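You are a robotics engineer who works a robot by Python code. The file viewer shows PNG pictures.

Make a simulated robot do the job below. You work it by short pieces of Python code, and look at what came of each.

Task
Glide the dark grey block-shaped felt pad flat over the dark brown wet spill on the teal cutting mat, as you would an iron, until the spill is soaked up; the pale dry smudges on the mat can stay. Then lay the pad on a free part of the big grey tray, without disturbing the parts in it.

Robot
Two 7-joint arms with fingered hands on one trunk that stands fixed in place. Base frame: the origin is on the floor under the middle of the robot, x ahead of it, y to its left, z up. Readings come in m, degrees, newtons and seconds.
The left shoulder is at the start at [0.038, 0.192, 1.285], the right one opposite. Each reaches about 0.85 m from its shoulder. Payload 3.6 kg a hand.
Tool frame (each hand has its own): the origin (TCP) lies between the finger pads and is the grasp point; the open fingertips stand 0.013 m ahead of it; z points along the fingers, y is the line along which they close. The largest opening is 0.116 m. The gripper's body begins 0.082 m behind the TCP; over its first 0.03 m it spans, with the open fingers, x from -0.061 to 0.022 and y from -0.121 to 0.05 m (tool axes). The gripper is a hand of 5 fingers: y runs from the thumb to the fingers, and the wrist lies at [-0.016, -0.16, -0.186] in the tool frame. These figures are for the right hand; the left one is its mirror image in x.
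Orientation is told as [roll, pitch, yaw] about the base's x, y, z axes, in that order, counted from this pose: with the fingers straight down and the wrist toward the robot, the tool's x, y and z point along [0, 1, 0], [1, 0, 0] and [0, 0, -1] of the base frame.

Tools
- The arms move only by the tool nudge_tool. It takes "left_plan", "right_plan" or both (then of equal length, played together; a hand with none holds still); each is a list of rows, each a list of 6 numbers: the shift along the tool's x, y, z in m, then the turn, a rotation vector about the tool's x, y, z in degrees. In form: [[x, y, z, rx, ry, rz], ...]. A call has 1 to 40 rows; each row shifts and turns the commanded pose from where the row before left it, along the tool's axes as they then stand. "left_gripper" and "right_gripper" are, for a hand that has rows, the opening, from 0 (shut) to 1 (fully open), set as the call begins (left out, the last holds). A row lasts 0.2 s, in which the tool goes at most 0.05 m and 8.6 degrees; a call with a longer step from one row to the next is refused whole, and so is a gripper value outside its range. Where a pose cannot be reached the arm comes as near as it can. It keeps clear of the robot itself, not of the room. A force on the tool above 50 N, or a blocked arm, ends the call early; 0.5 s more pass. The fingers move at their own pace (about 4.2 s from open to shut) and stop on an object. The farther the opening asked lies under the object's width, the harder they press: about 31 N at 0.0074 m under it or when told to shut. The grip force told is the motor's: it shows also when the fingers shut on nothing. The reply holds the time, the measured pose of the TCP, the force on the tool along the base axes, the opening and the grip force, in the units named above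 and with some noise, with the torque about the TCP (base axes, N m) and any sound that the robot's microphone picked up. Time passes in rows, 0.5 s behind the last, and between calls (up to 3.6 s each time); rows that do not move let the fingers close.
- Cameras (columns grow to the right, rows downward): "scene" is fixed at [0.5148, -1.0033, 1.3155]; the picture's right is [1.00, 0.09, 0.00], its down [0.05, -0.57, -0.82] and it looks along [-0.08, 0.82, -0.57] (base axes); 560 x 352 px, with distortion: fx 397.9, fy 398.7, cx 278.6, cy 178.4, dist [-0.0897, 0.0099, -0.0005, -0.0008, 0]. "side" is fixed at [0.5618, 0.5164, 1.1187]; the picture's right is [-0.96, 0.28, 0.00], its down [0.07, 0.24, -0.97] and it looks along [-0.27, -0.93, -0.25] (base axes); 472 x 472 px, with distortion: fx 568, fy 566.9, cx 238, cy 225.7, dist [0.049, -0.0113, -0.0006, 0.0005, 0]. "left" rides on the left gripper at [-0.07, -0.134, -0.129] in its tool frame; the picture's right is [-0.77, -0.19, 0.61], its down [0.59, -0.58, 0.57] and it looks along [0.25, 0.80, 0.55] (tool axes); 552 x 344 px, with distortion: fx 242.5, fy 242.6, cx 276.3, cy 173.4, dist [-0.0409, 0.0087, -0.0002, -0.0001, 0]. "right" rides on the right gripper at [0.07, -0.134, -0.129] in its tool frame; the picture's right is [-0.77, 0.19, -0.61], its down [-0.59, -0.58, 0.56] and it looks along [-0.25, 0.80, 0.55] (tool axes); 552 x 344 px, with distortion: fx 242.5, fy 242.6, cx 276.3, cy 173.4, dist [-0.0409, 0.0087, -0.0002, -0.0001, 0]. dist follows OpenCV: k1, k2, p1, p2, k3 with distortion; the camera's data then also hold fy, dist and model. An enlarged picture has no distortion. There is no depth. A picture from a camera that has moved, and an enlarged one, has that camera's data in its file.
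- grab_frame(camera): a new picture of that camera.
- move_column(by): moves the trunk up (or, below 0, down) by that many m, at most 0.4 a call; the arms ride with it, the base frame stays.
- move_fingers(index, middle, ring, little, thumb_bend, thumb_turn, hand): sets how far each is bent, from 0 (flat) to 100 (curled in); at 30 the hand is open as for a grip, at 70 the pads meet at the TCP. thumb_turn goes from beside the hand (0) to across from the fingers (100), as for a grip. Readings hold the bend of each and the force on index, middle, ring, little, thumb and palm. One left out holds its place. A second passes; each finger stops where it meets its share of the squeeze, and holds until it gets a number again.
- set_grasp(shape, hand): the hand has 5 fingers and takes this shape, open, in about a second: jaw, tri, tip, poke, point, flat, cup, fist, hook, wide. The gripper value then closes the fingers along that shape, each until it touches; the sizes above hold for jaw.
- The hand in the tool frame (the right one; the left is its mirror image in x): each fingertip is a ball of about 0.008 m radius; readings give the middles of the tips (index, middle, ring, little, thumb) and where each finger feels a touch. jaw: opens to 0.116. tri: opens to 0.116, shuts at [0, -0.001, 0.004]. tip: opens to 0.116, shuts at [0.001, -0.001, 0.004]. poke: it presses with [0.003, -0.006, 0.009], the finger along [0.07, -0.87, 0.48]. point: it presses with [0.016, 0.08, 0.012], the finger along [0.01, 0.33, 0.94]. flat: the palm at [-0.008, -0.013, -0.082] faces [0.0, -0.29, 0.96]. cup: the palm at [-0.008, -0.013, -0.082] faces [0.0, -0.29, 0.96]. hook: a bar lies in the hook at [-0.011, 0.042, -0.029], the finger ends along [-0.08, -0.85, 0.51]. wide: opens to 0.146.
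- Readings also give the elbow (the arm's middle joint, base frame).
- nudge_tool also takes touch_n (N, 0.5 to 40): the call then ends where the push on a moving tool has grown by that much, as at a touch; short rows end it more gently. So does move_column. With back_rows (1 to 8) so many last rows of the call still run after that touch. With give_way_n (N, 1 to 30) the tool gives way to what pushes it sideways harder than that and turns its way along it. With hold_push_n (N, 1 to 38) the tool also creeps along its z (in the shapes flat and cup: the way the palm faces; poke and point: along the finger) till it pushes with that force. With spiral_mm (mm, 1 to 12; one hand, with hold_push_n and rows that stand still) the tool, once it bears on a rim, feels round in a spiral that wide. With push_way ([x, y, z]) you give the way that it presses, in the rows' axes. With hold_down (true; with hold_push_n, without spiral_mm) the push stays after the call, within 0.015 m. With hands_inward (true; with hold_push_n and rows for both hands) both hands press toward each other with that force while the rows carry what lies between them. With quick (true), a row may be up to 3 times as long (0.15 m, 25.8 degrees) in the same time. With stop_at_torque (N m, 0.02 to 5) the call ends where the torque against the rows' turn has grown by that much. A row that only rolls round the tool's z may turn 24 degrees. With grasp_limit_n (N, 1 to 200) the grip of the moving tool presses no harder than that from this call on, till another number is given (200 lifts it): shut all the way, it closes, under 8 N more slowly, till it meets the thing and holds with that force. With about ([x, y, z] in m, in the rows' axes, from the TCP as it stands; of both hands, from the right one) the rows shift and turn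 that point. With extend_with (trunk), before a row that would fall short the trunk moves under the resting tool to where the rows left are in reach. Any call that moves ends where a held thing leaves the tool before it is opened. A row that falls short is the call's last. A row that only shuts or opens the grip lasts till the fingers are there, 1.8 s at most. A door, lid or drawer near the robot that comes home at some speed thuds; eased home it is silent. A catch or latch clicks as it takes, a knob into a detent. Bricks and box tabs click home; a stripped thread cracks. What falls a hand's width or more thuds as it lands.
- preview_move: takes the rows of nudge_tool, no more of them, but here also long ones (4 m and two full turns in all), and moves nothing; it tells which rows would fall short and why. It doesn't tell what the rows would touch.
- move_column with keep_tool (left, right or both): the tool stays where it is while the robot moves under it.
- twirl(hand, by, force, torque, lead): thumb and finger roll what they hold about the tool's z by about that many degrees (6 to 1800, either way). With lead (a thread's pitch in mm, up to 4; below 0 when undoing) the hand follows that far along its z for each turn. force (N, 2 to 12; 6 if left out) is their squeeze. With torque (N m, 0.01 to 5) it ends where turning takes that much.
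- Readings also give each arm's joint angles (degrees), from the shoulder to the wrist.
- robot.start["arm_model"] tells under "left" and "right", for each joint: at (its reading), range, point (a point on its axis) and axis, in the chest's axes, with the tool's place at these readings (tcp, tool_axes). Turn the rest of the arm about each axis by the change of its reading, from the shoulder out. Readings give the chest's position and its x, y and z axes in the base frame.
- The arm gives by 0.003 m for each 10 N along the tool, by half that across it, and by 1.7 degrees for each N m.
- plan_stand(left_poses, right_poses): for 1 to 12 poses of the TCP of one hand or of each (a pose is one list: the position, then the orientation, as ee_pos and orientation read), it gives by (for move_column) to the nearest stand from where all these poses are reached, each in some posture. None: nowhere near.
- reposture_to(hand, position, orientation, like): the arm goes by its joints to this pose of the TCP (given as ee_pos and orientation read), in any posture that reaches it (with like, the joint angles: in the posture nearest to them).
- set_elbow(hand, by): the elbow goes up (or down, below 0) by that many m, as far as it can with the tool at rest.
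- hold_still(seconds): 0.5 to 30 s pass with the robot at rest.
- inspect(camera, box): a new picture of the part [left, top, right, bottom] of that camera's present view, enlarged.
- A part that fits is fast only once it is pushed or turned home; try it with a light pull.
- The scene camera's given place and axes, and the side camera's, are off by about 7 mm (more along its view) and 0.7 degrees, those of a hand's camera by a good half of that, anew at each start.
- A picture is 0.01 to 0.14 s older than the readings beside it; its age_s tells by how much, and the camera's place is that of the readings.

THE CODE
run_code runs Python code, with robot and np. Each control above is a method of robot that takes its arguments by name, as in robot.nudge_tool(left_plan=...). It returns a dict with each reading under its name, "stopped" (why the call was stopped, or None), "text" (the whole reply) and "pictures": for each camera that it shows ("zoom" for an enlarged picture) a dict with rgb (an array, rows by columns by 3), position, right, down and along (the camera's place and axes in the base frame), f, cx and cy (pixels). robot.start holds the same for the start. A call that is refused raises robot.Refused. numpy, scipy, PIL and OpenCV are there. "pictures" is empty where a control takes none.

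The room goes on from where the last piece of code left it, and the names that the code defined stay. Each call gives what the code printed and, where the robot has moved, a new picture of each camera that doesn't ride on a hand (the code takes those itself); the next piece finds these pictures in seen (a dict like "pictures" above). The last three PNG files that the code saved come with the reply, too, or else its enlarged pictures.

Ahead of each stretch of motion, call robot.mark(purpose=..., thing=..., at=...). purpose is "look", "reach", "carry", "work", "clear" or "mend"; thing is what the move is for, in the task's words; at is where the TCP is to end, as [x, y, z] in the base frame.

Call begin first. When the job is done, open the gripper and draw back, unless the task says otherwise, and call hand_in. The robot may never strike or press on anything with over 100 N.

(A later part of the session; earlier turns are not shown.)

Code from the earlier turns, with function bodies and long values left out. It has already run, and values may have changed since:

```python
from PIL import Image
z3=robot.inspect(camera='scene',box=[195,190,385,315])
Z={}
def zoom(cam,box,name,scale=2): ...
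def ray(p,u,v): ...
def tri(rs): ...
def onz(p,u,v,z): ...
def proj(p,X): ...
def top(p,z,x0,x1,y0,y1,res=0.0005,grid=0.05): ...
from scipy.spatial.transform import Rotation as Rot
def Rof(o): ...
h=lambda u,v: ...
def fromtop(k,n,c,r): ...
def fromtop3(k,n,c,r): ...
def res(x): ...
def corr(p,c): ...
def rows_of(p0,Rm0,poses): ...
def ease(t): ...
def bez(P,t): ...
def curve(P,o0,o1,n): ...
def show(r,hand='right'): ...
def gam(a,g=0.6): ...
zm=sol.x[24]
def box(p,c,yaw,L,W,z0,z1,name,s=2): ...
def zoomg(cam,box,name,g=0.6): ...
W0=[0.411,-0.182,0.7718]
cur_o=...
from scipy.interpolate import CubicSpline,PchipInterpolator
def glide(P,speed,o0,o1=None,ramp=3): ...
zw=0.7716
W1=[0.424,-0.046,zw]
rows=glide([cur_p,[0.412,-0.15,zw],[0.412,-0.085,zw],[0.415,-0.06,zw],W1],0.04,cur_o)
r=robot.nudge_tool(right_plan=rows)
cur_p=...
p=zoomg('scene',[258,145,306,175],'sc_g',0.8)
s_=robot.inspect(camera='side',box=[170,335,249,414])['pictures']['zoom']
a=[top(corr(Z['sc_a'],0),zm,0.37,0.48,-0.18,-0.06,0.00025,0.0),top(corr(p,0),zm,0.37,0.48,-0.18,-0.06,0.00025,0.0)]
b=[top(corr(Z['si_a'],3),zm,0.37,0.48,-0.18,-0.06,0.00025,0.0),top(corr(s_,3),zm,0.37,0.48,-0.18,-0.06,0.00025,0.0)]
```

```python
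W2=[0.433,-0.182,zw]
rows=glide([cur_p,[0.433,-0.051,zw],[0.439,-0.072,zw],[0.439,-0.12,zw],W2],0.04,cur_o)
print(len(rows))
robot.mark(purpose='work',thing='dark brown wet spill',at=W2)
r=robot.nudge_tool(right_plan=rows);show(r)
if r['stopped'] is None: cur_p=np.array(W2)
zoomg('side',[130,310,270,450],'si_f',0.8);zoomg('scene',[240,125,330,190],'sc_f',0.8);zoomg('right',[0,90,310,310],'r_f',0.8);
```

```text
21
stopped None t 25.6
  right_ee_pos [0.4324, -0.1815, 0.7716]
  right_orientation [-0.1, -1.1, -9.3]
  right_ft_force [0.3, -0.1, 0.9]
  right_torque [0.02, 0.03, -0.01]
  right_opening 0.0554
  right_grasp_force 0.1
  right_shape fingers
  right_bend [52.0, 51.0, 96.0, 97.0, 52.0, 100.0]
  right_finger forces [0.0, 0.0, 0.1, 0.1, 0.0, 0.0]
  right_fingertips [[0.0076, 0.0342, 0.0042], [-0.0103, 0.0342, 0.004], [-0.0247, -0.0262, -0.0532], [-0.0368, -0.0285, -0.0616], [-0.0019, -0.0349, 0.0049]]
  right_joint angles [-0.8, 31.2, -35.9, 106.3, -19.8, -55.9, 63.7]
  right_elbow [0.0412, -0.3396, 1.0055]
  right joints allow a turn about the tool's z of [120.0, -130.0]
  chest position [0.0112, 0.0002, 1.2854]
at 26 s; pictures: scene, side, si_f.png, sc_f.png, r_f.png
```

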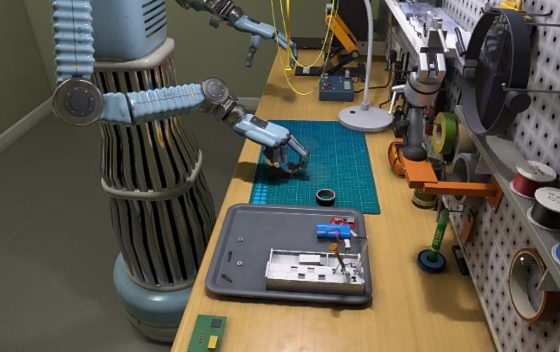

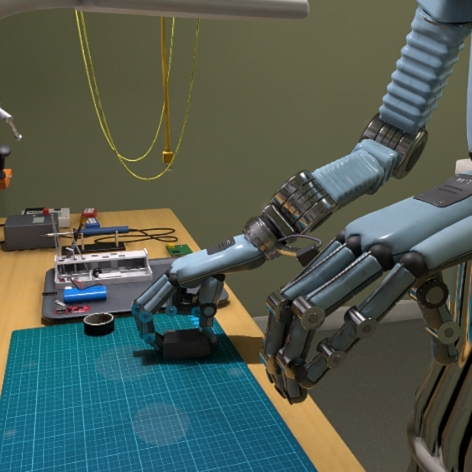

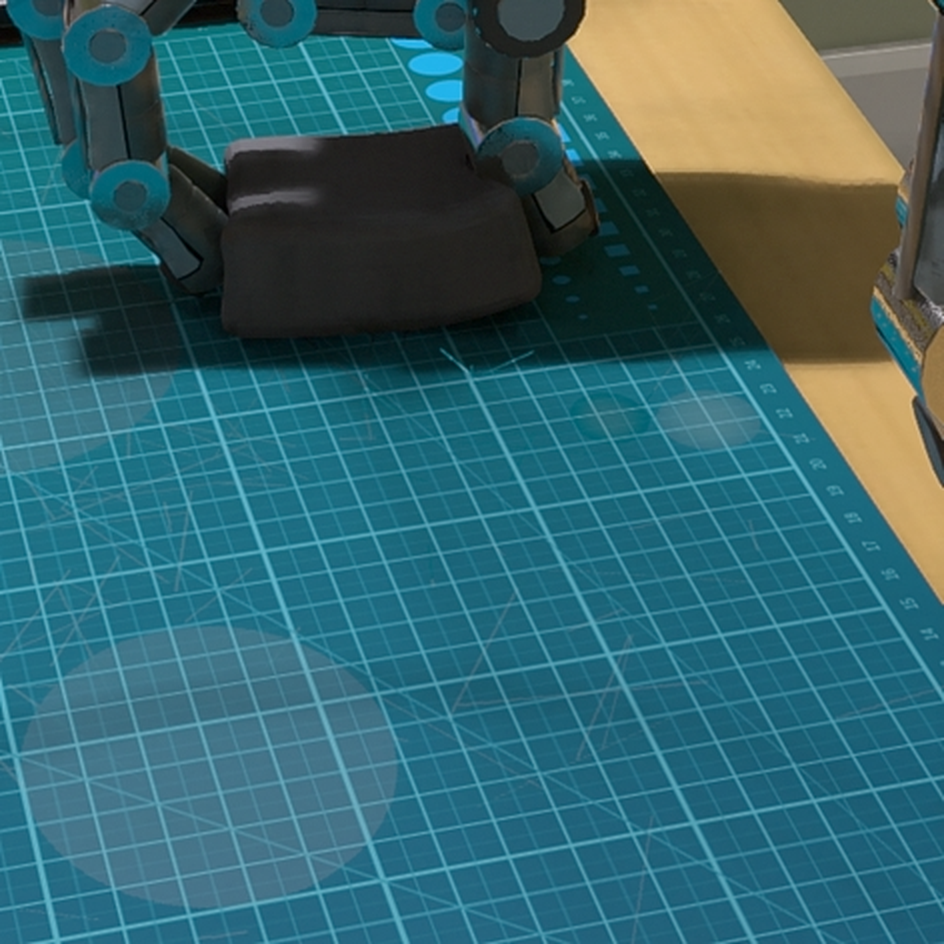

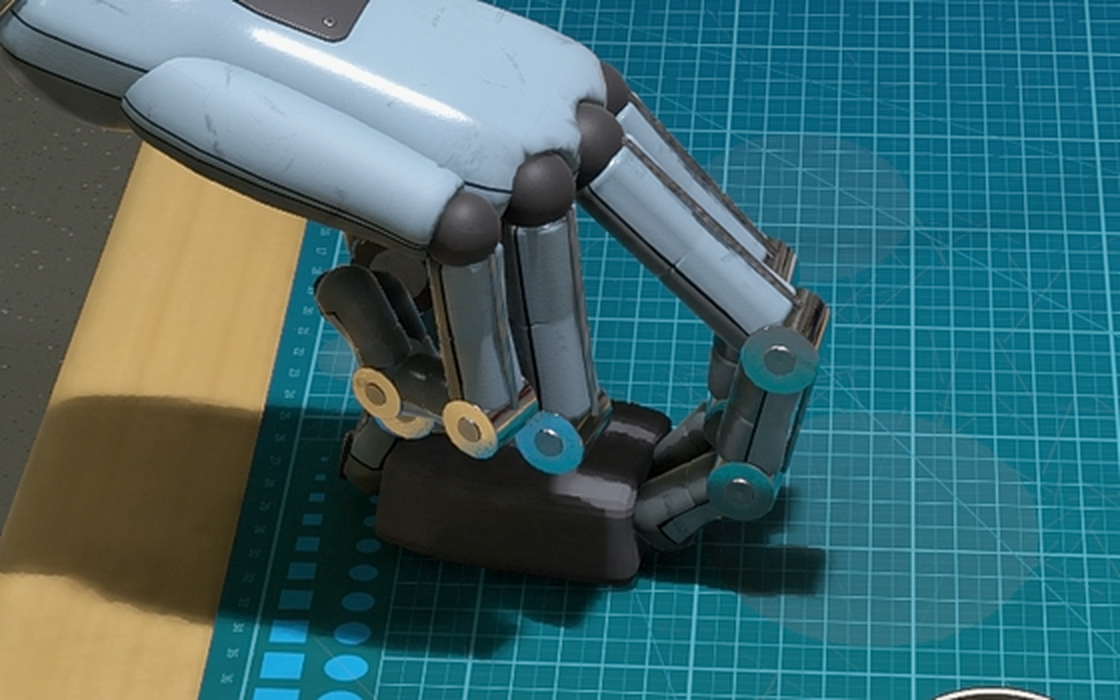

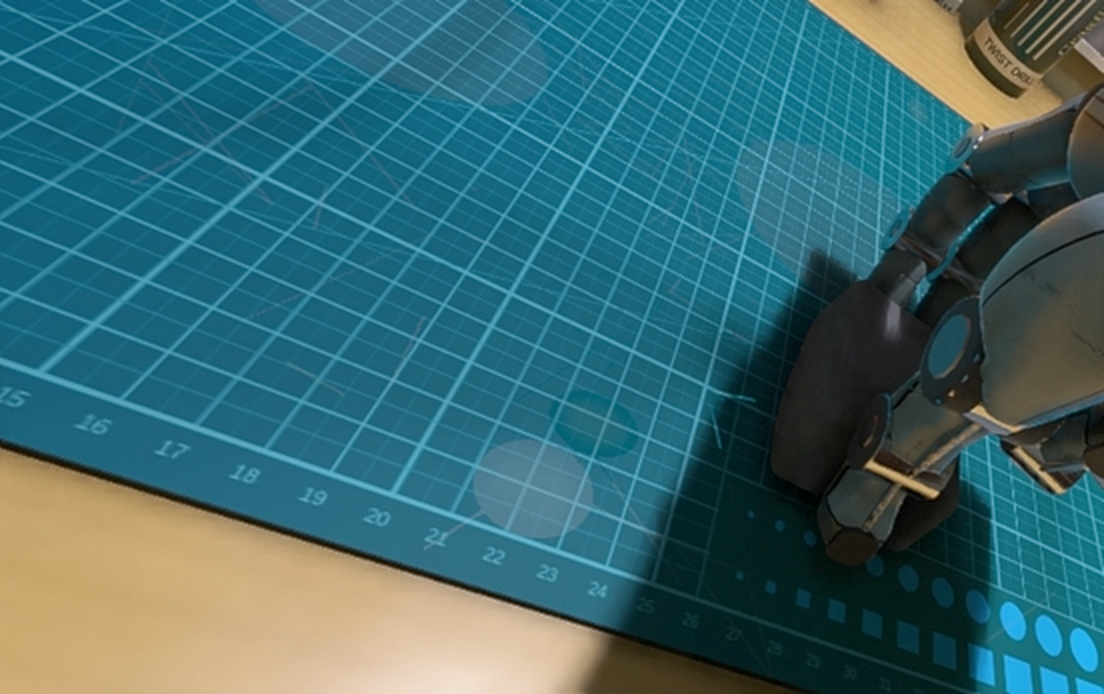

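```python
q=zoomg('right',[120,130,270,260],'r_g',0.9)
ps=corr(z3['pictures']['zoom'],0)
print('nut top',tri([ray(ps,142,135),ray(corr(Z['si_d'],3),*h(488,325))]))
print('box top corner',tri([ray(ps,229,162),ray(corr(Z['si_d'],3),*h(128,90))]))
p=zoomg('side',[30,240,240,340],'si_t',0.8)
pt=corr(robot.inspect(camera='scene',box=[195,185,385,315])['pictures']['zoom'],0)
Image.fromarray(gam(np.hstack([top(pt,0.756,0.31,0.66,-0.6,-0.25,0.0006),top(corr(p,3),0.756,0.31,0.66,-0.6,-0.25,0.0006)]),0.8)).save('tray.png')
```

```text
nut top (array([ 0.373 , -0.4326,  0.7617]), [np.float64(0.5), np.float64(0.5)])
box top corner (array([ 0.445 , -0.497 ,  0.8046]), [np.float64(0.4), np.float64(0.4)])
at 26 s; pictures: r_g.png, si_t.png, tray.png
```

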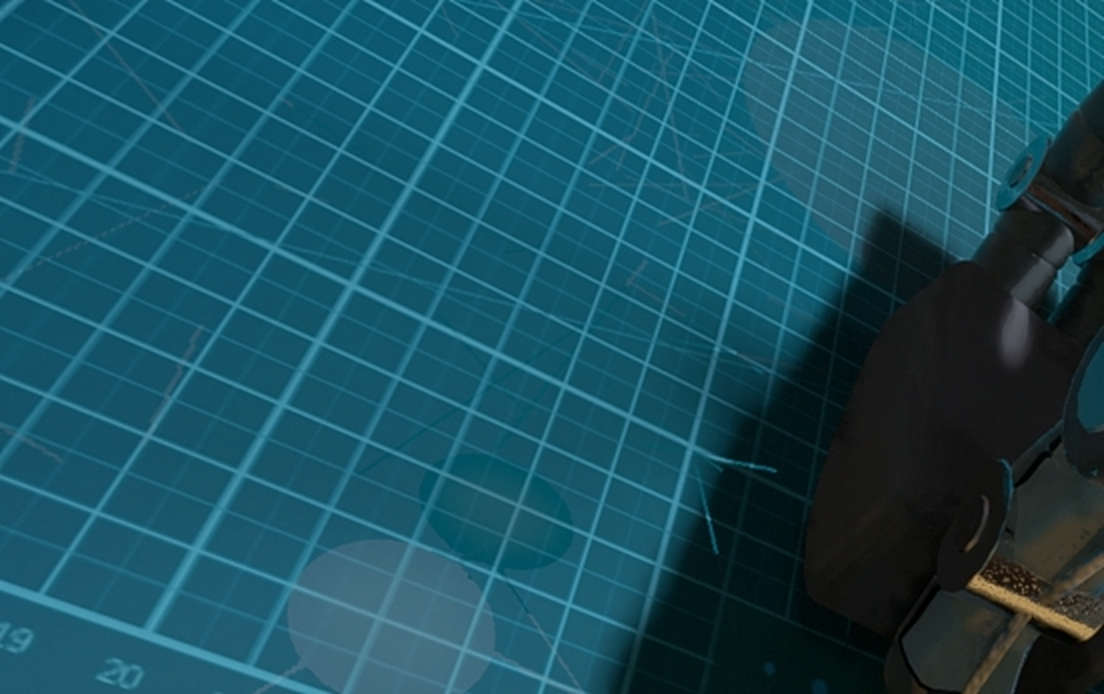

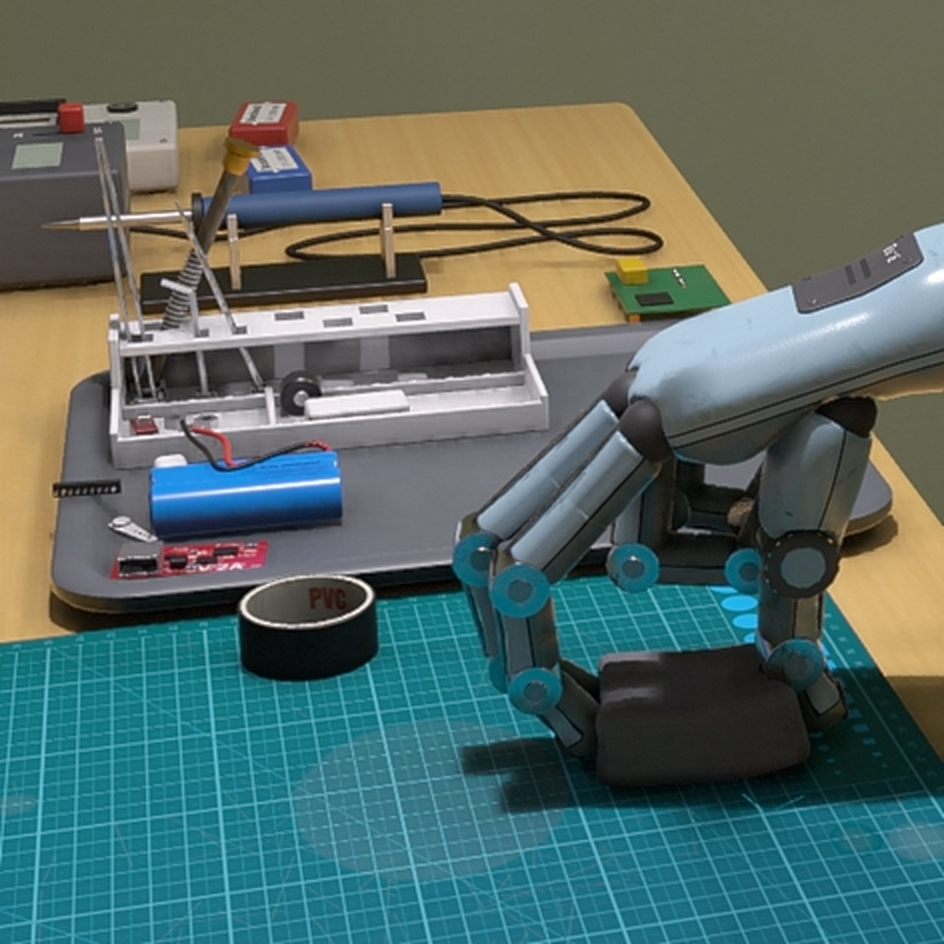

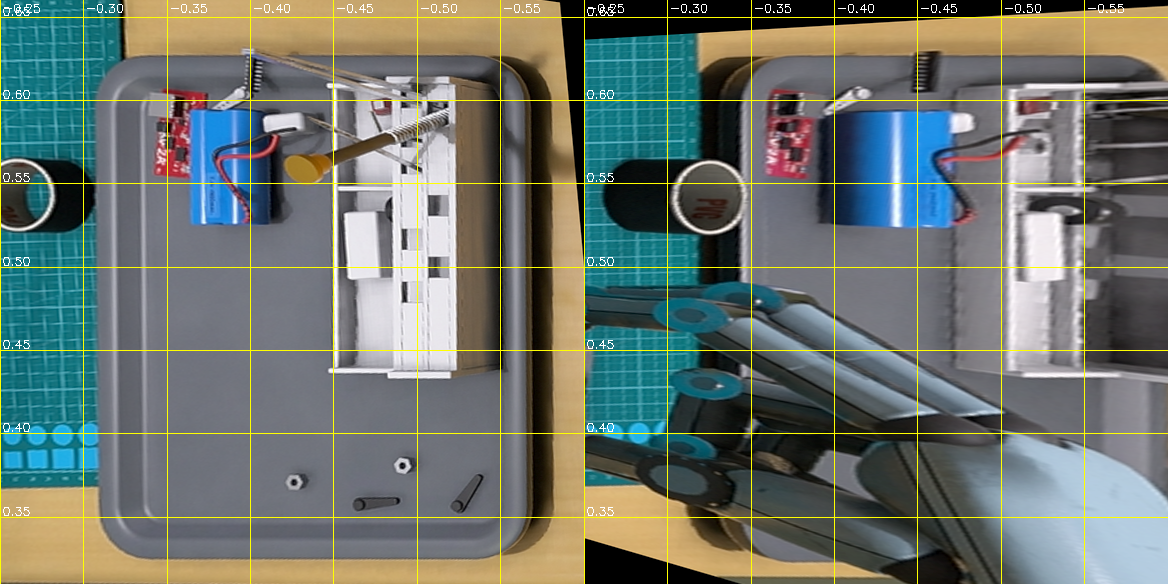

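```python
PL=[0.44,-0.392,0.776]
poses=curve([cur_p,[0.433,-0.19,0.832],[0.44,-0.398,0.865],PL],cur_o,cur_o,17)
rows=rows_of(cur_p,Rof(cur_o),poses)
pv=robot.preview_move(right_plan=rows)['text'];print(pv)
if 'every row is in reach' in pv:
    robot.mark(purpose='carry',thing='dark grey felt pad',at=PL)
    r=robot.move_fingers(index=54.5,middle=54.5,thumb_bend=54,hand='right');print(r['right_opening'])
    r=robot.nudge_tool(right_plan=rows);show(r)
    if r['stopped'] is None: cur_p=np.array(PL)
    zoomg('side',[110,225,230,345],'si_f',0.7);zoomg('scene',[215,175,335,270],'sc_f',0.7);zoomg('right',[150,130,420,330],'r_f',0.7)
```

```text
every row is in reach
right fingertips at the last pose, as now bent (base frame): [[0.475, -0.389, 0.771], [0.473, -0.408, 0.772], [0.409, -0.412, 0.828], [0.404, -0.424, 0.837], [0.405, -0.388, 0.77]]
0.0523
stopped None t 30.3
  right_ee_pos [0.4405, -0.3923, 0.7762]
  right_orientation [-0.1, -1.1, -9.3]
  right_ft_force [1.2, 0.2, 0.9]
  right_torque [0.04, -0.03, -0.02]
  right_opening 0.052
  right_grasp_force 0.1
  right_shape fingers
  right_bend [53.0, 53.0, 96.0, 97.0, 53.0, 100.0]
  right_finger forces [0.0, 0.0, 0.0, 0.0, 0.1, 0.0]
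  right_fingertips [[0.0093, 0.0334, 0.0055], [-0.0111, 0.032, 0.0051], [-0.0247, -0.0262, -0.0532], [-0.0368, -0.0285, -0.0616], [-0.001, -0.0336, 0.0047]]
  right_joint angles [-5.6, 53.7, -23.4, 94.8, 3.0, -29.0, 59.2]
  right_elbow [0.0241, -0.4392, 1.0909]
  right joints allow a turn about the tool's z of [120.0, -80.0]
  chest position [0.0113, 0.0002, 1.2849]
at 30 s; pictures: scene, side, si_f.png, sc_f.png, r_f.png
```

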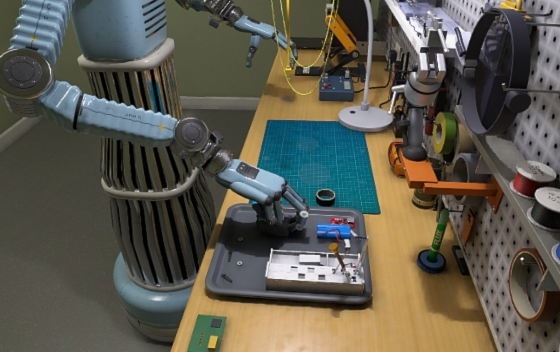

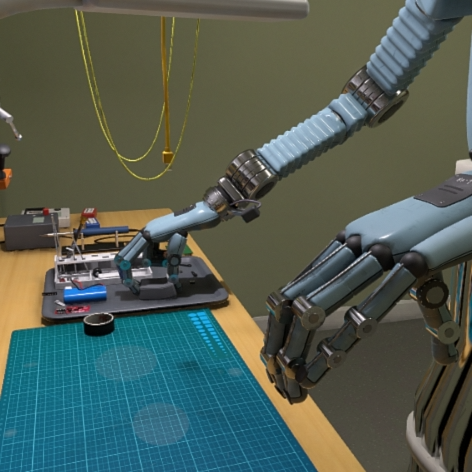

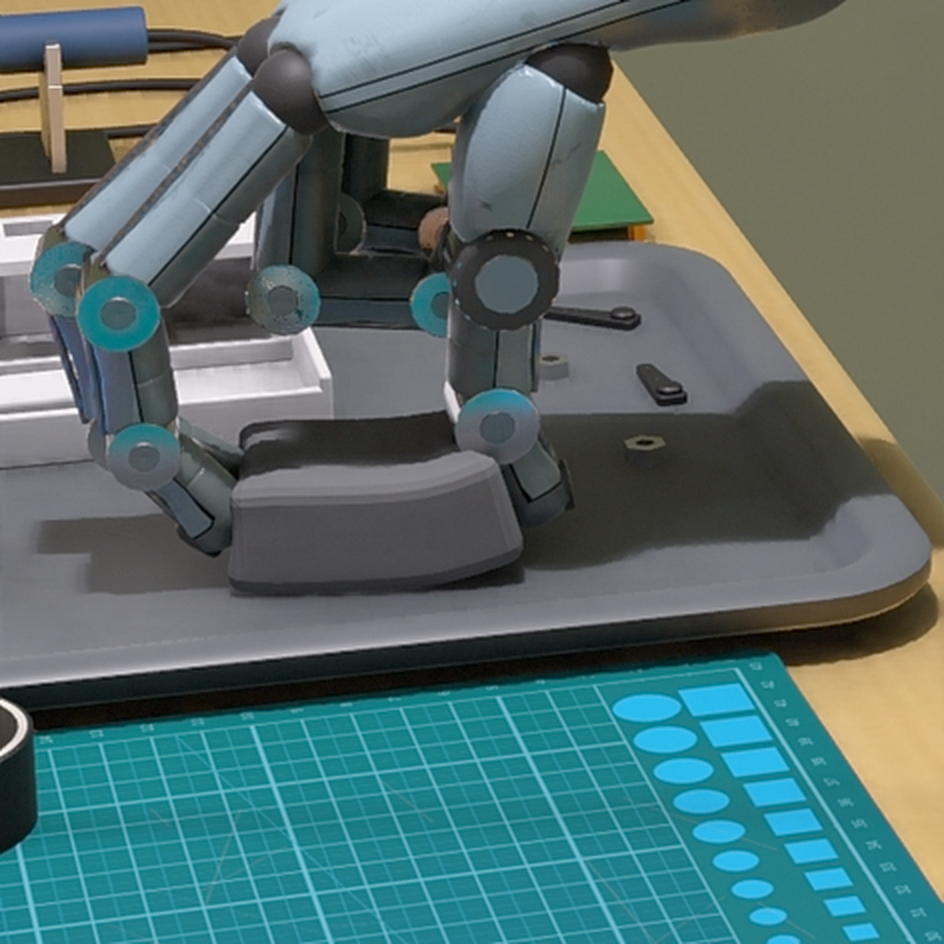

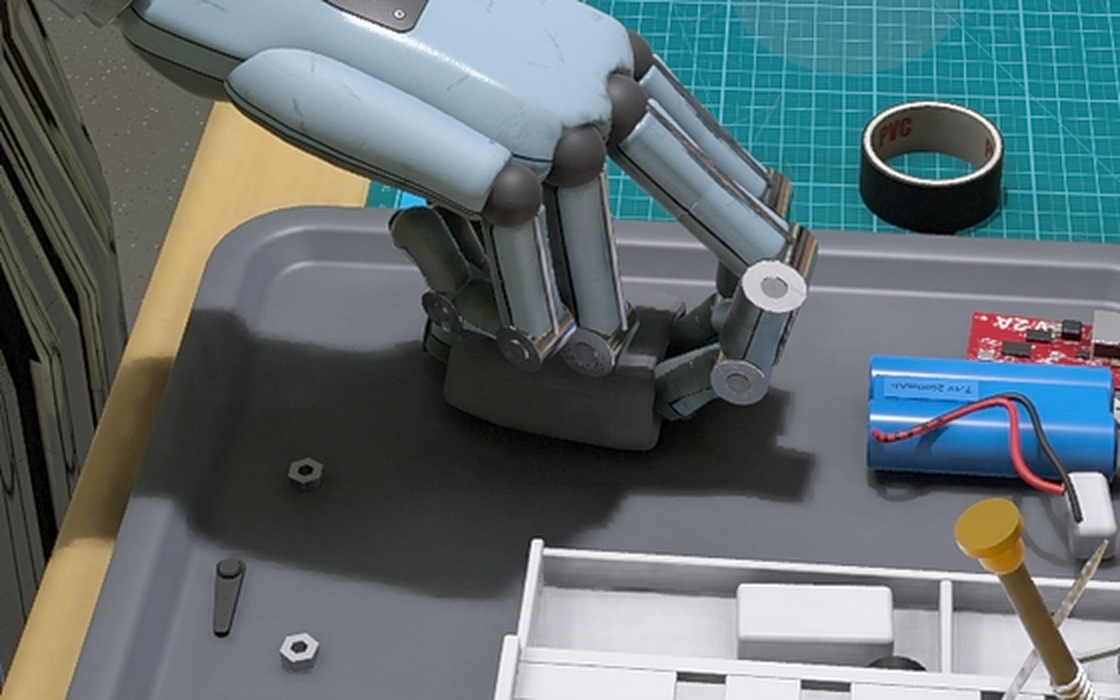

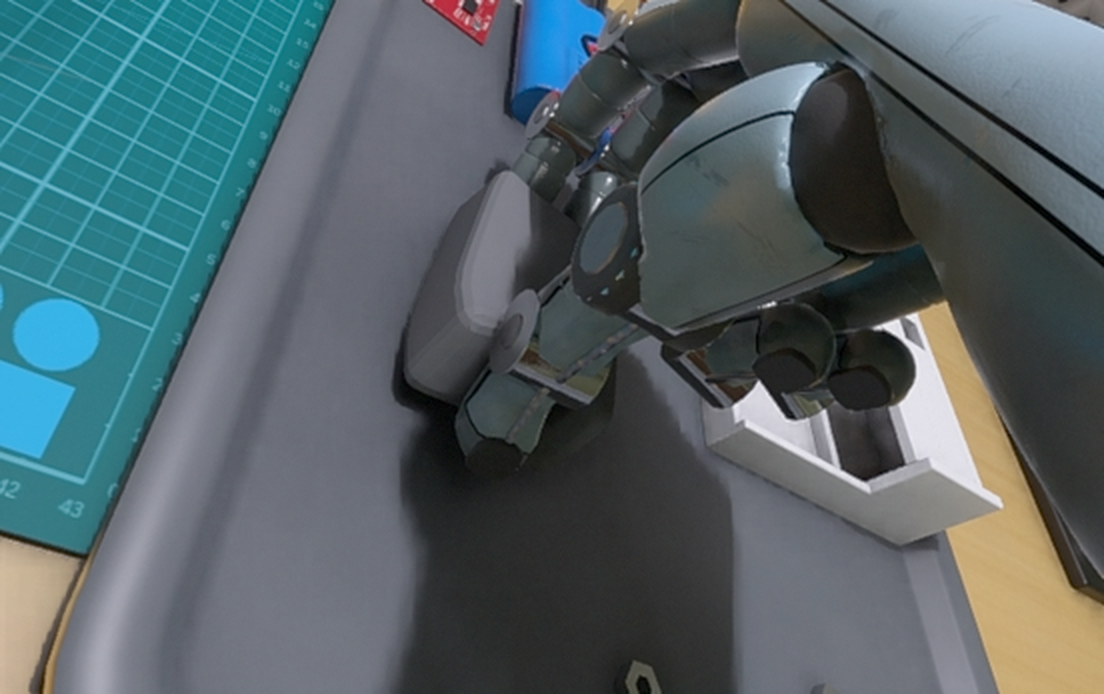

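```python
E=[0.35,-0.375,0.90]
rows=rows_of(cur_p,Rof(cur_o),curve([cur_p,[0.44,-0.392,0.83],[0.43,-0.39,0.87],E],cur_o,cur_o,10))
pv=robot.preview_move(right_plan=rows)['text'];print(pv)
robot.mark(purpose='clear',thing='dark grey felt pad',at=E)
r=robot.move_fingers(index=38,middle=38,thumb_bend=36,hand='right');print(r['right_opening'],r['right_fingertips'])
if r['right_opening']>0.082 and 'every row is in reach' in pv:
    r=robot.nudge_tool(right_plan=rows);show(r)
zoomg('side',[30,235,270,472],'si_f',0.8);zoomg('scene',[245,125,325,185],'sc_f',0.8);zoomg('scene',[195,190,385,315],'sc_t',1.0);
```

```text
every row is in reach
right fingertips at the last pose, as now bent (base frame): [[0.384, -0.372, 0.895], [0.38, -0.39, 0.895], [0.318, -0.395, 0.952], [0.314, -0.407, 0.961], [0.316, -0.371, 0.894]]
0.0931 [[0.0087, 0.0531, 0.0036], [-0.0097, 0.0536, 0.0046], [-0.0247, -0.0262, -0.0532], [-0.0368, -0.0285, -0.0616], [-0.0041, -0.0539, 0.0048]]
stopped None t 34.1
  right_ee_pos [0.3507, -0.3755, 0.8994]
  right_orientation [-0.1, -1.1, -9.4]
  right_ft_force [0.3, -0.1, -0.4]
  right_torque [0.01, -0.05, -0.05]
  right_opening 0.1001
  right_grasp_force 0.0
  right_shape fingers
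  right_bend [38.0, 38.0, 96.0, 97.0, 37.0, 100.0]
  right_finger forces [0.1, 0.1, 0.0, 0.0, 0.0, 0.0]
  right_fingertips [[0.0092, 0.0541, 0.0041], [-0.0097, 0.0536, 0.0046], [-0.0247, -0.0262, -0.0532], [-0.0368, -0.0285, -0.0616], [-0.0046, -0.0612, 0.005]]
  right_joint angles [-31.1, 69.7, -5.9, 128.5, 4.7, -40.7, 68.7]
  right_elbow [-0.0547, -0.4807, 1.1917]
  right joints allow a turn about the tool's z of [240.0, -310.0]
  chest position [0.0113, -0.0, 1.2851]
at 34 s; pictures: scene, side, si_f.png, sc_f.png, sc_t.png
```

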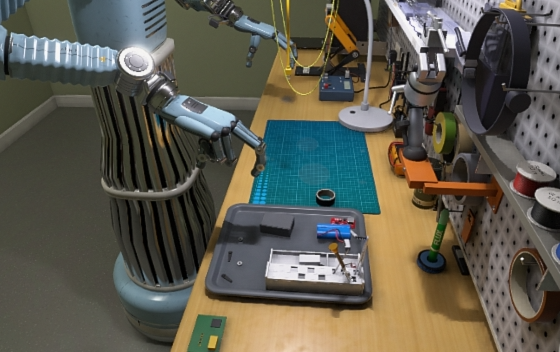

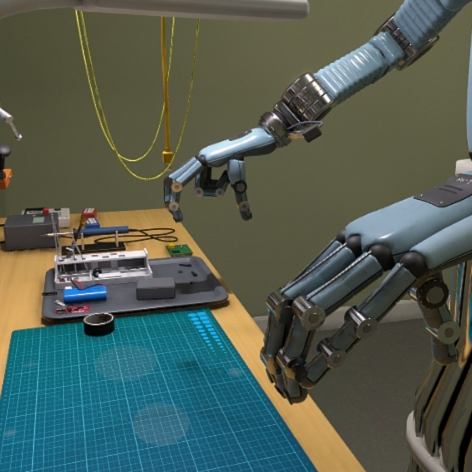

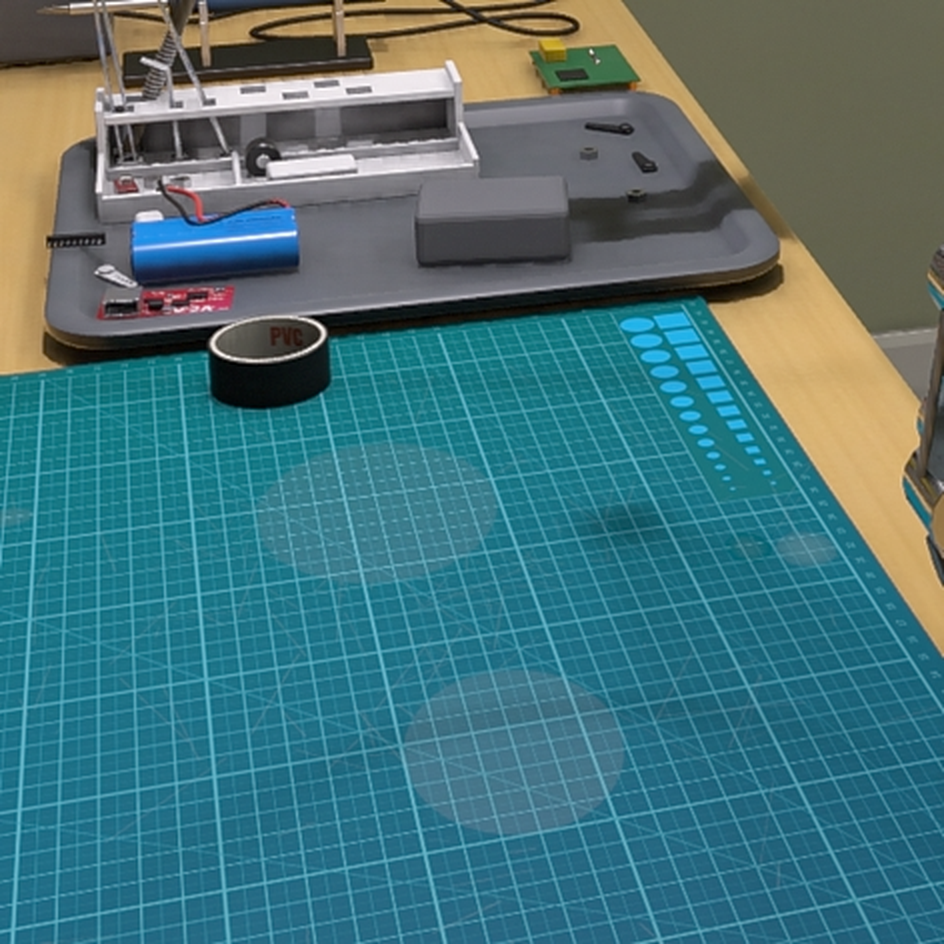

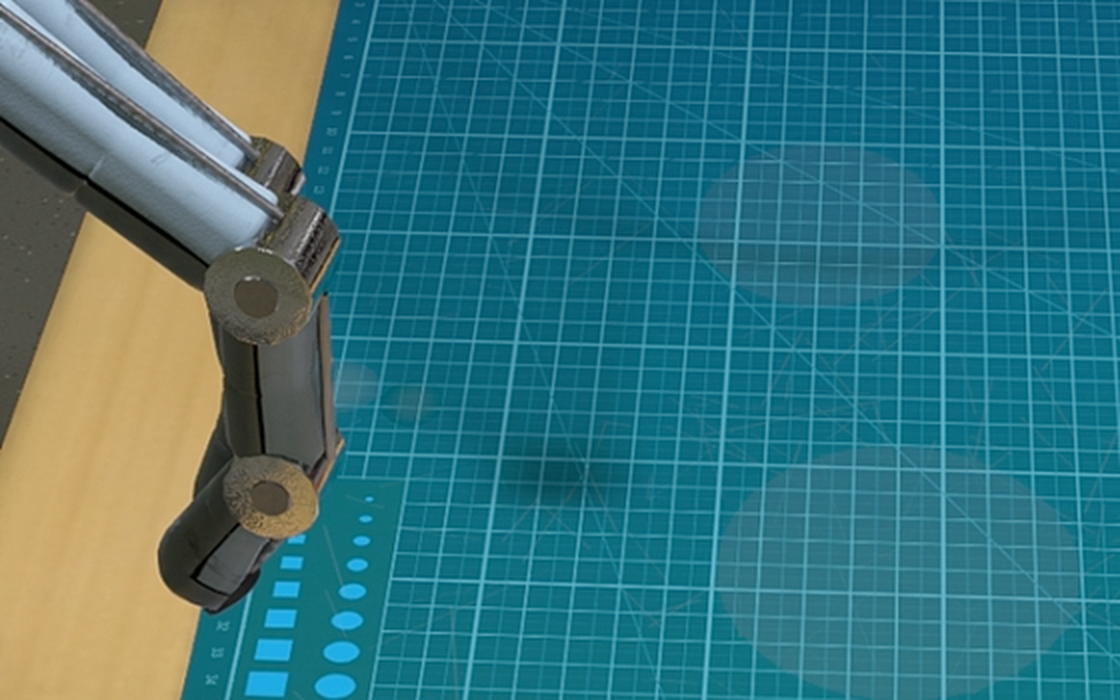

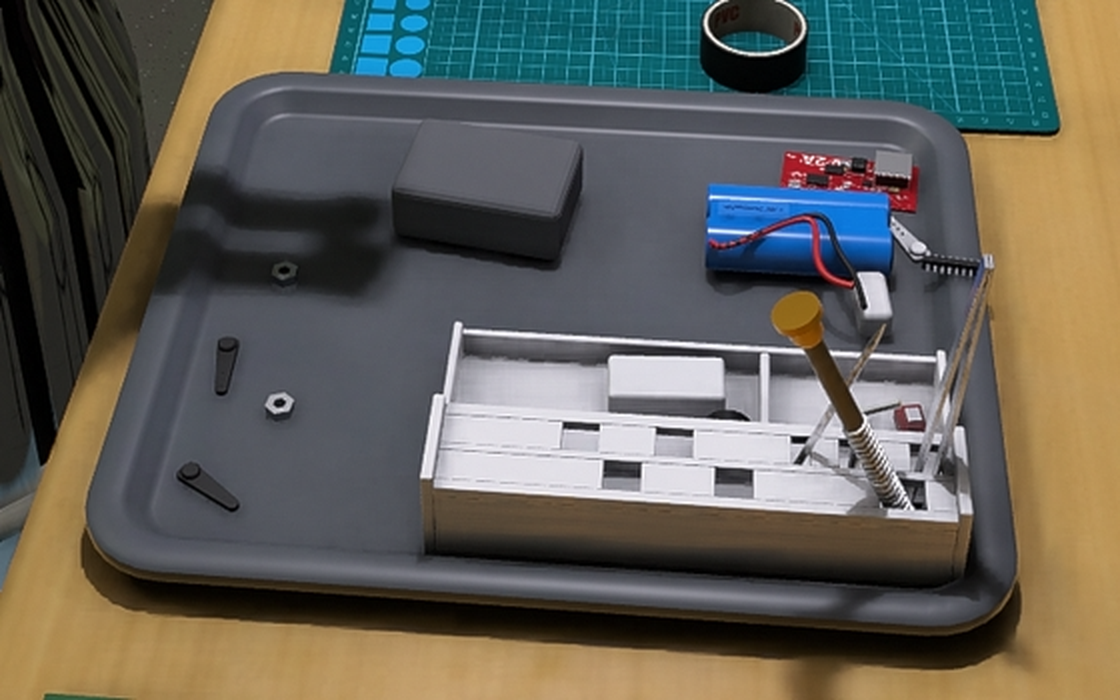

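Request:
hand_in()

```text
Handed in.
```

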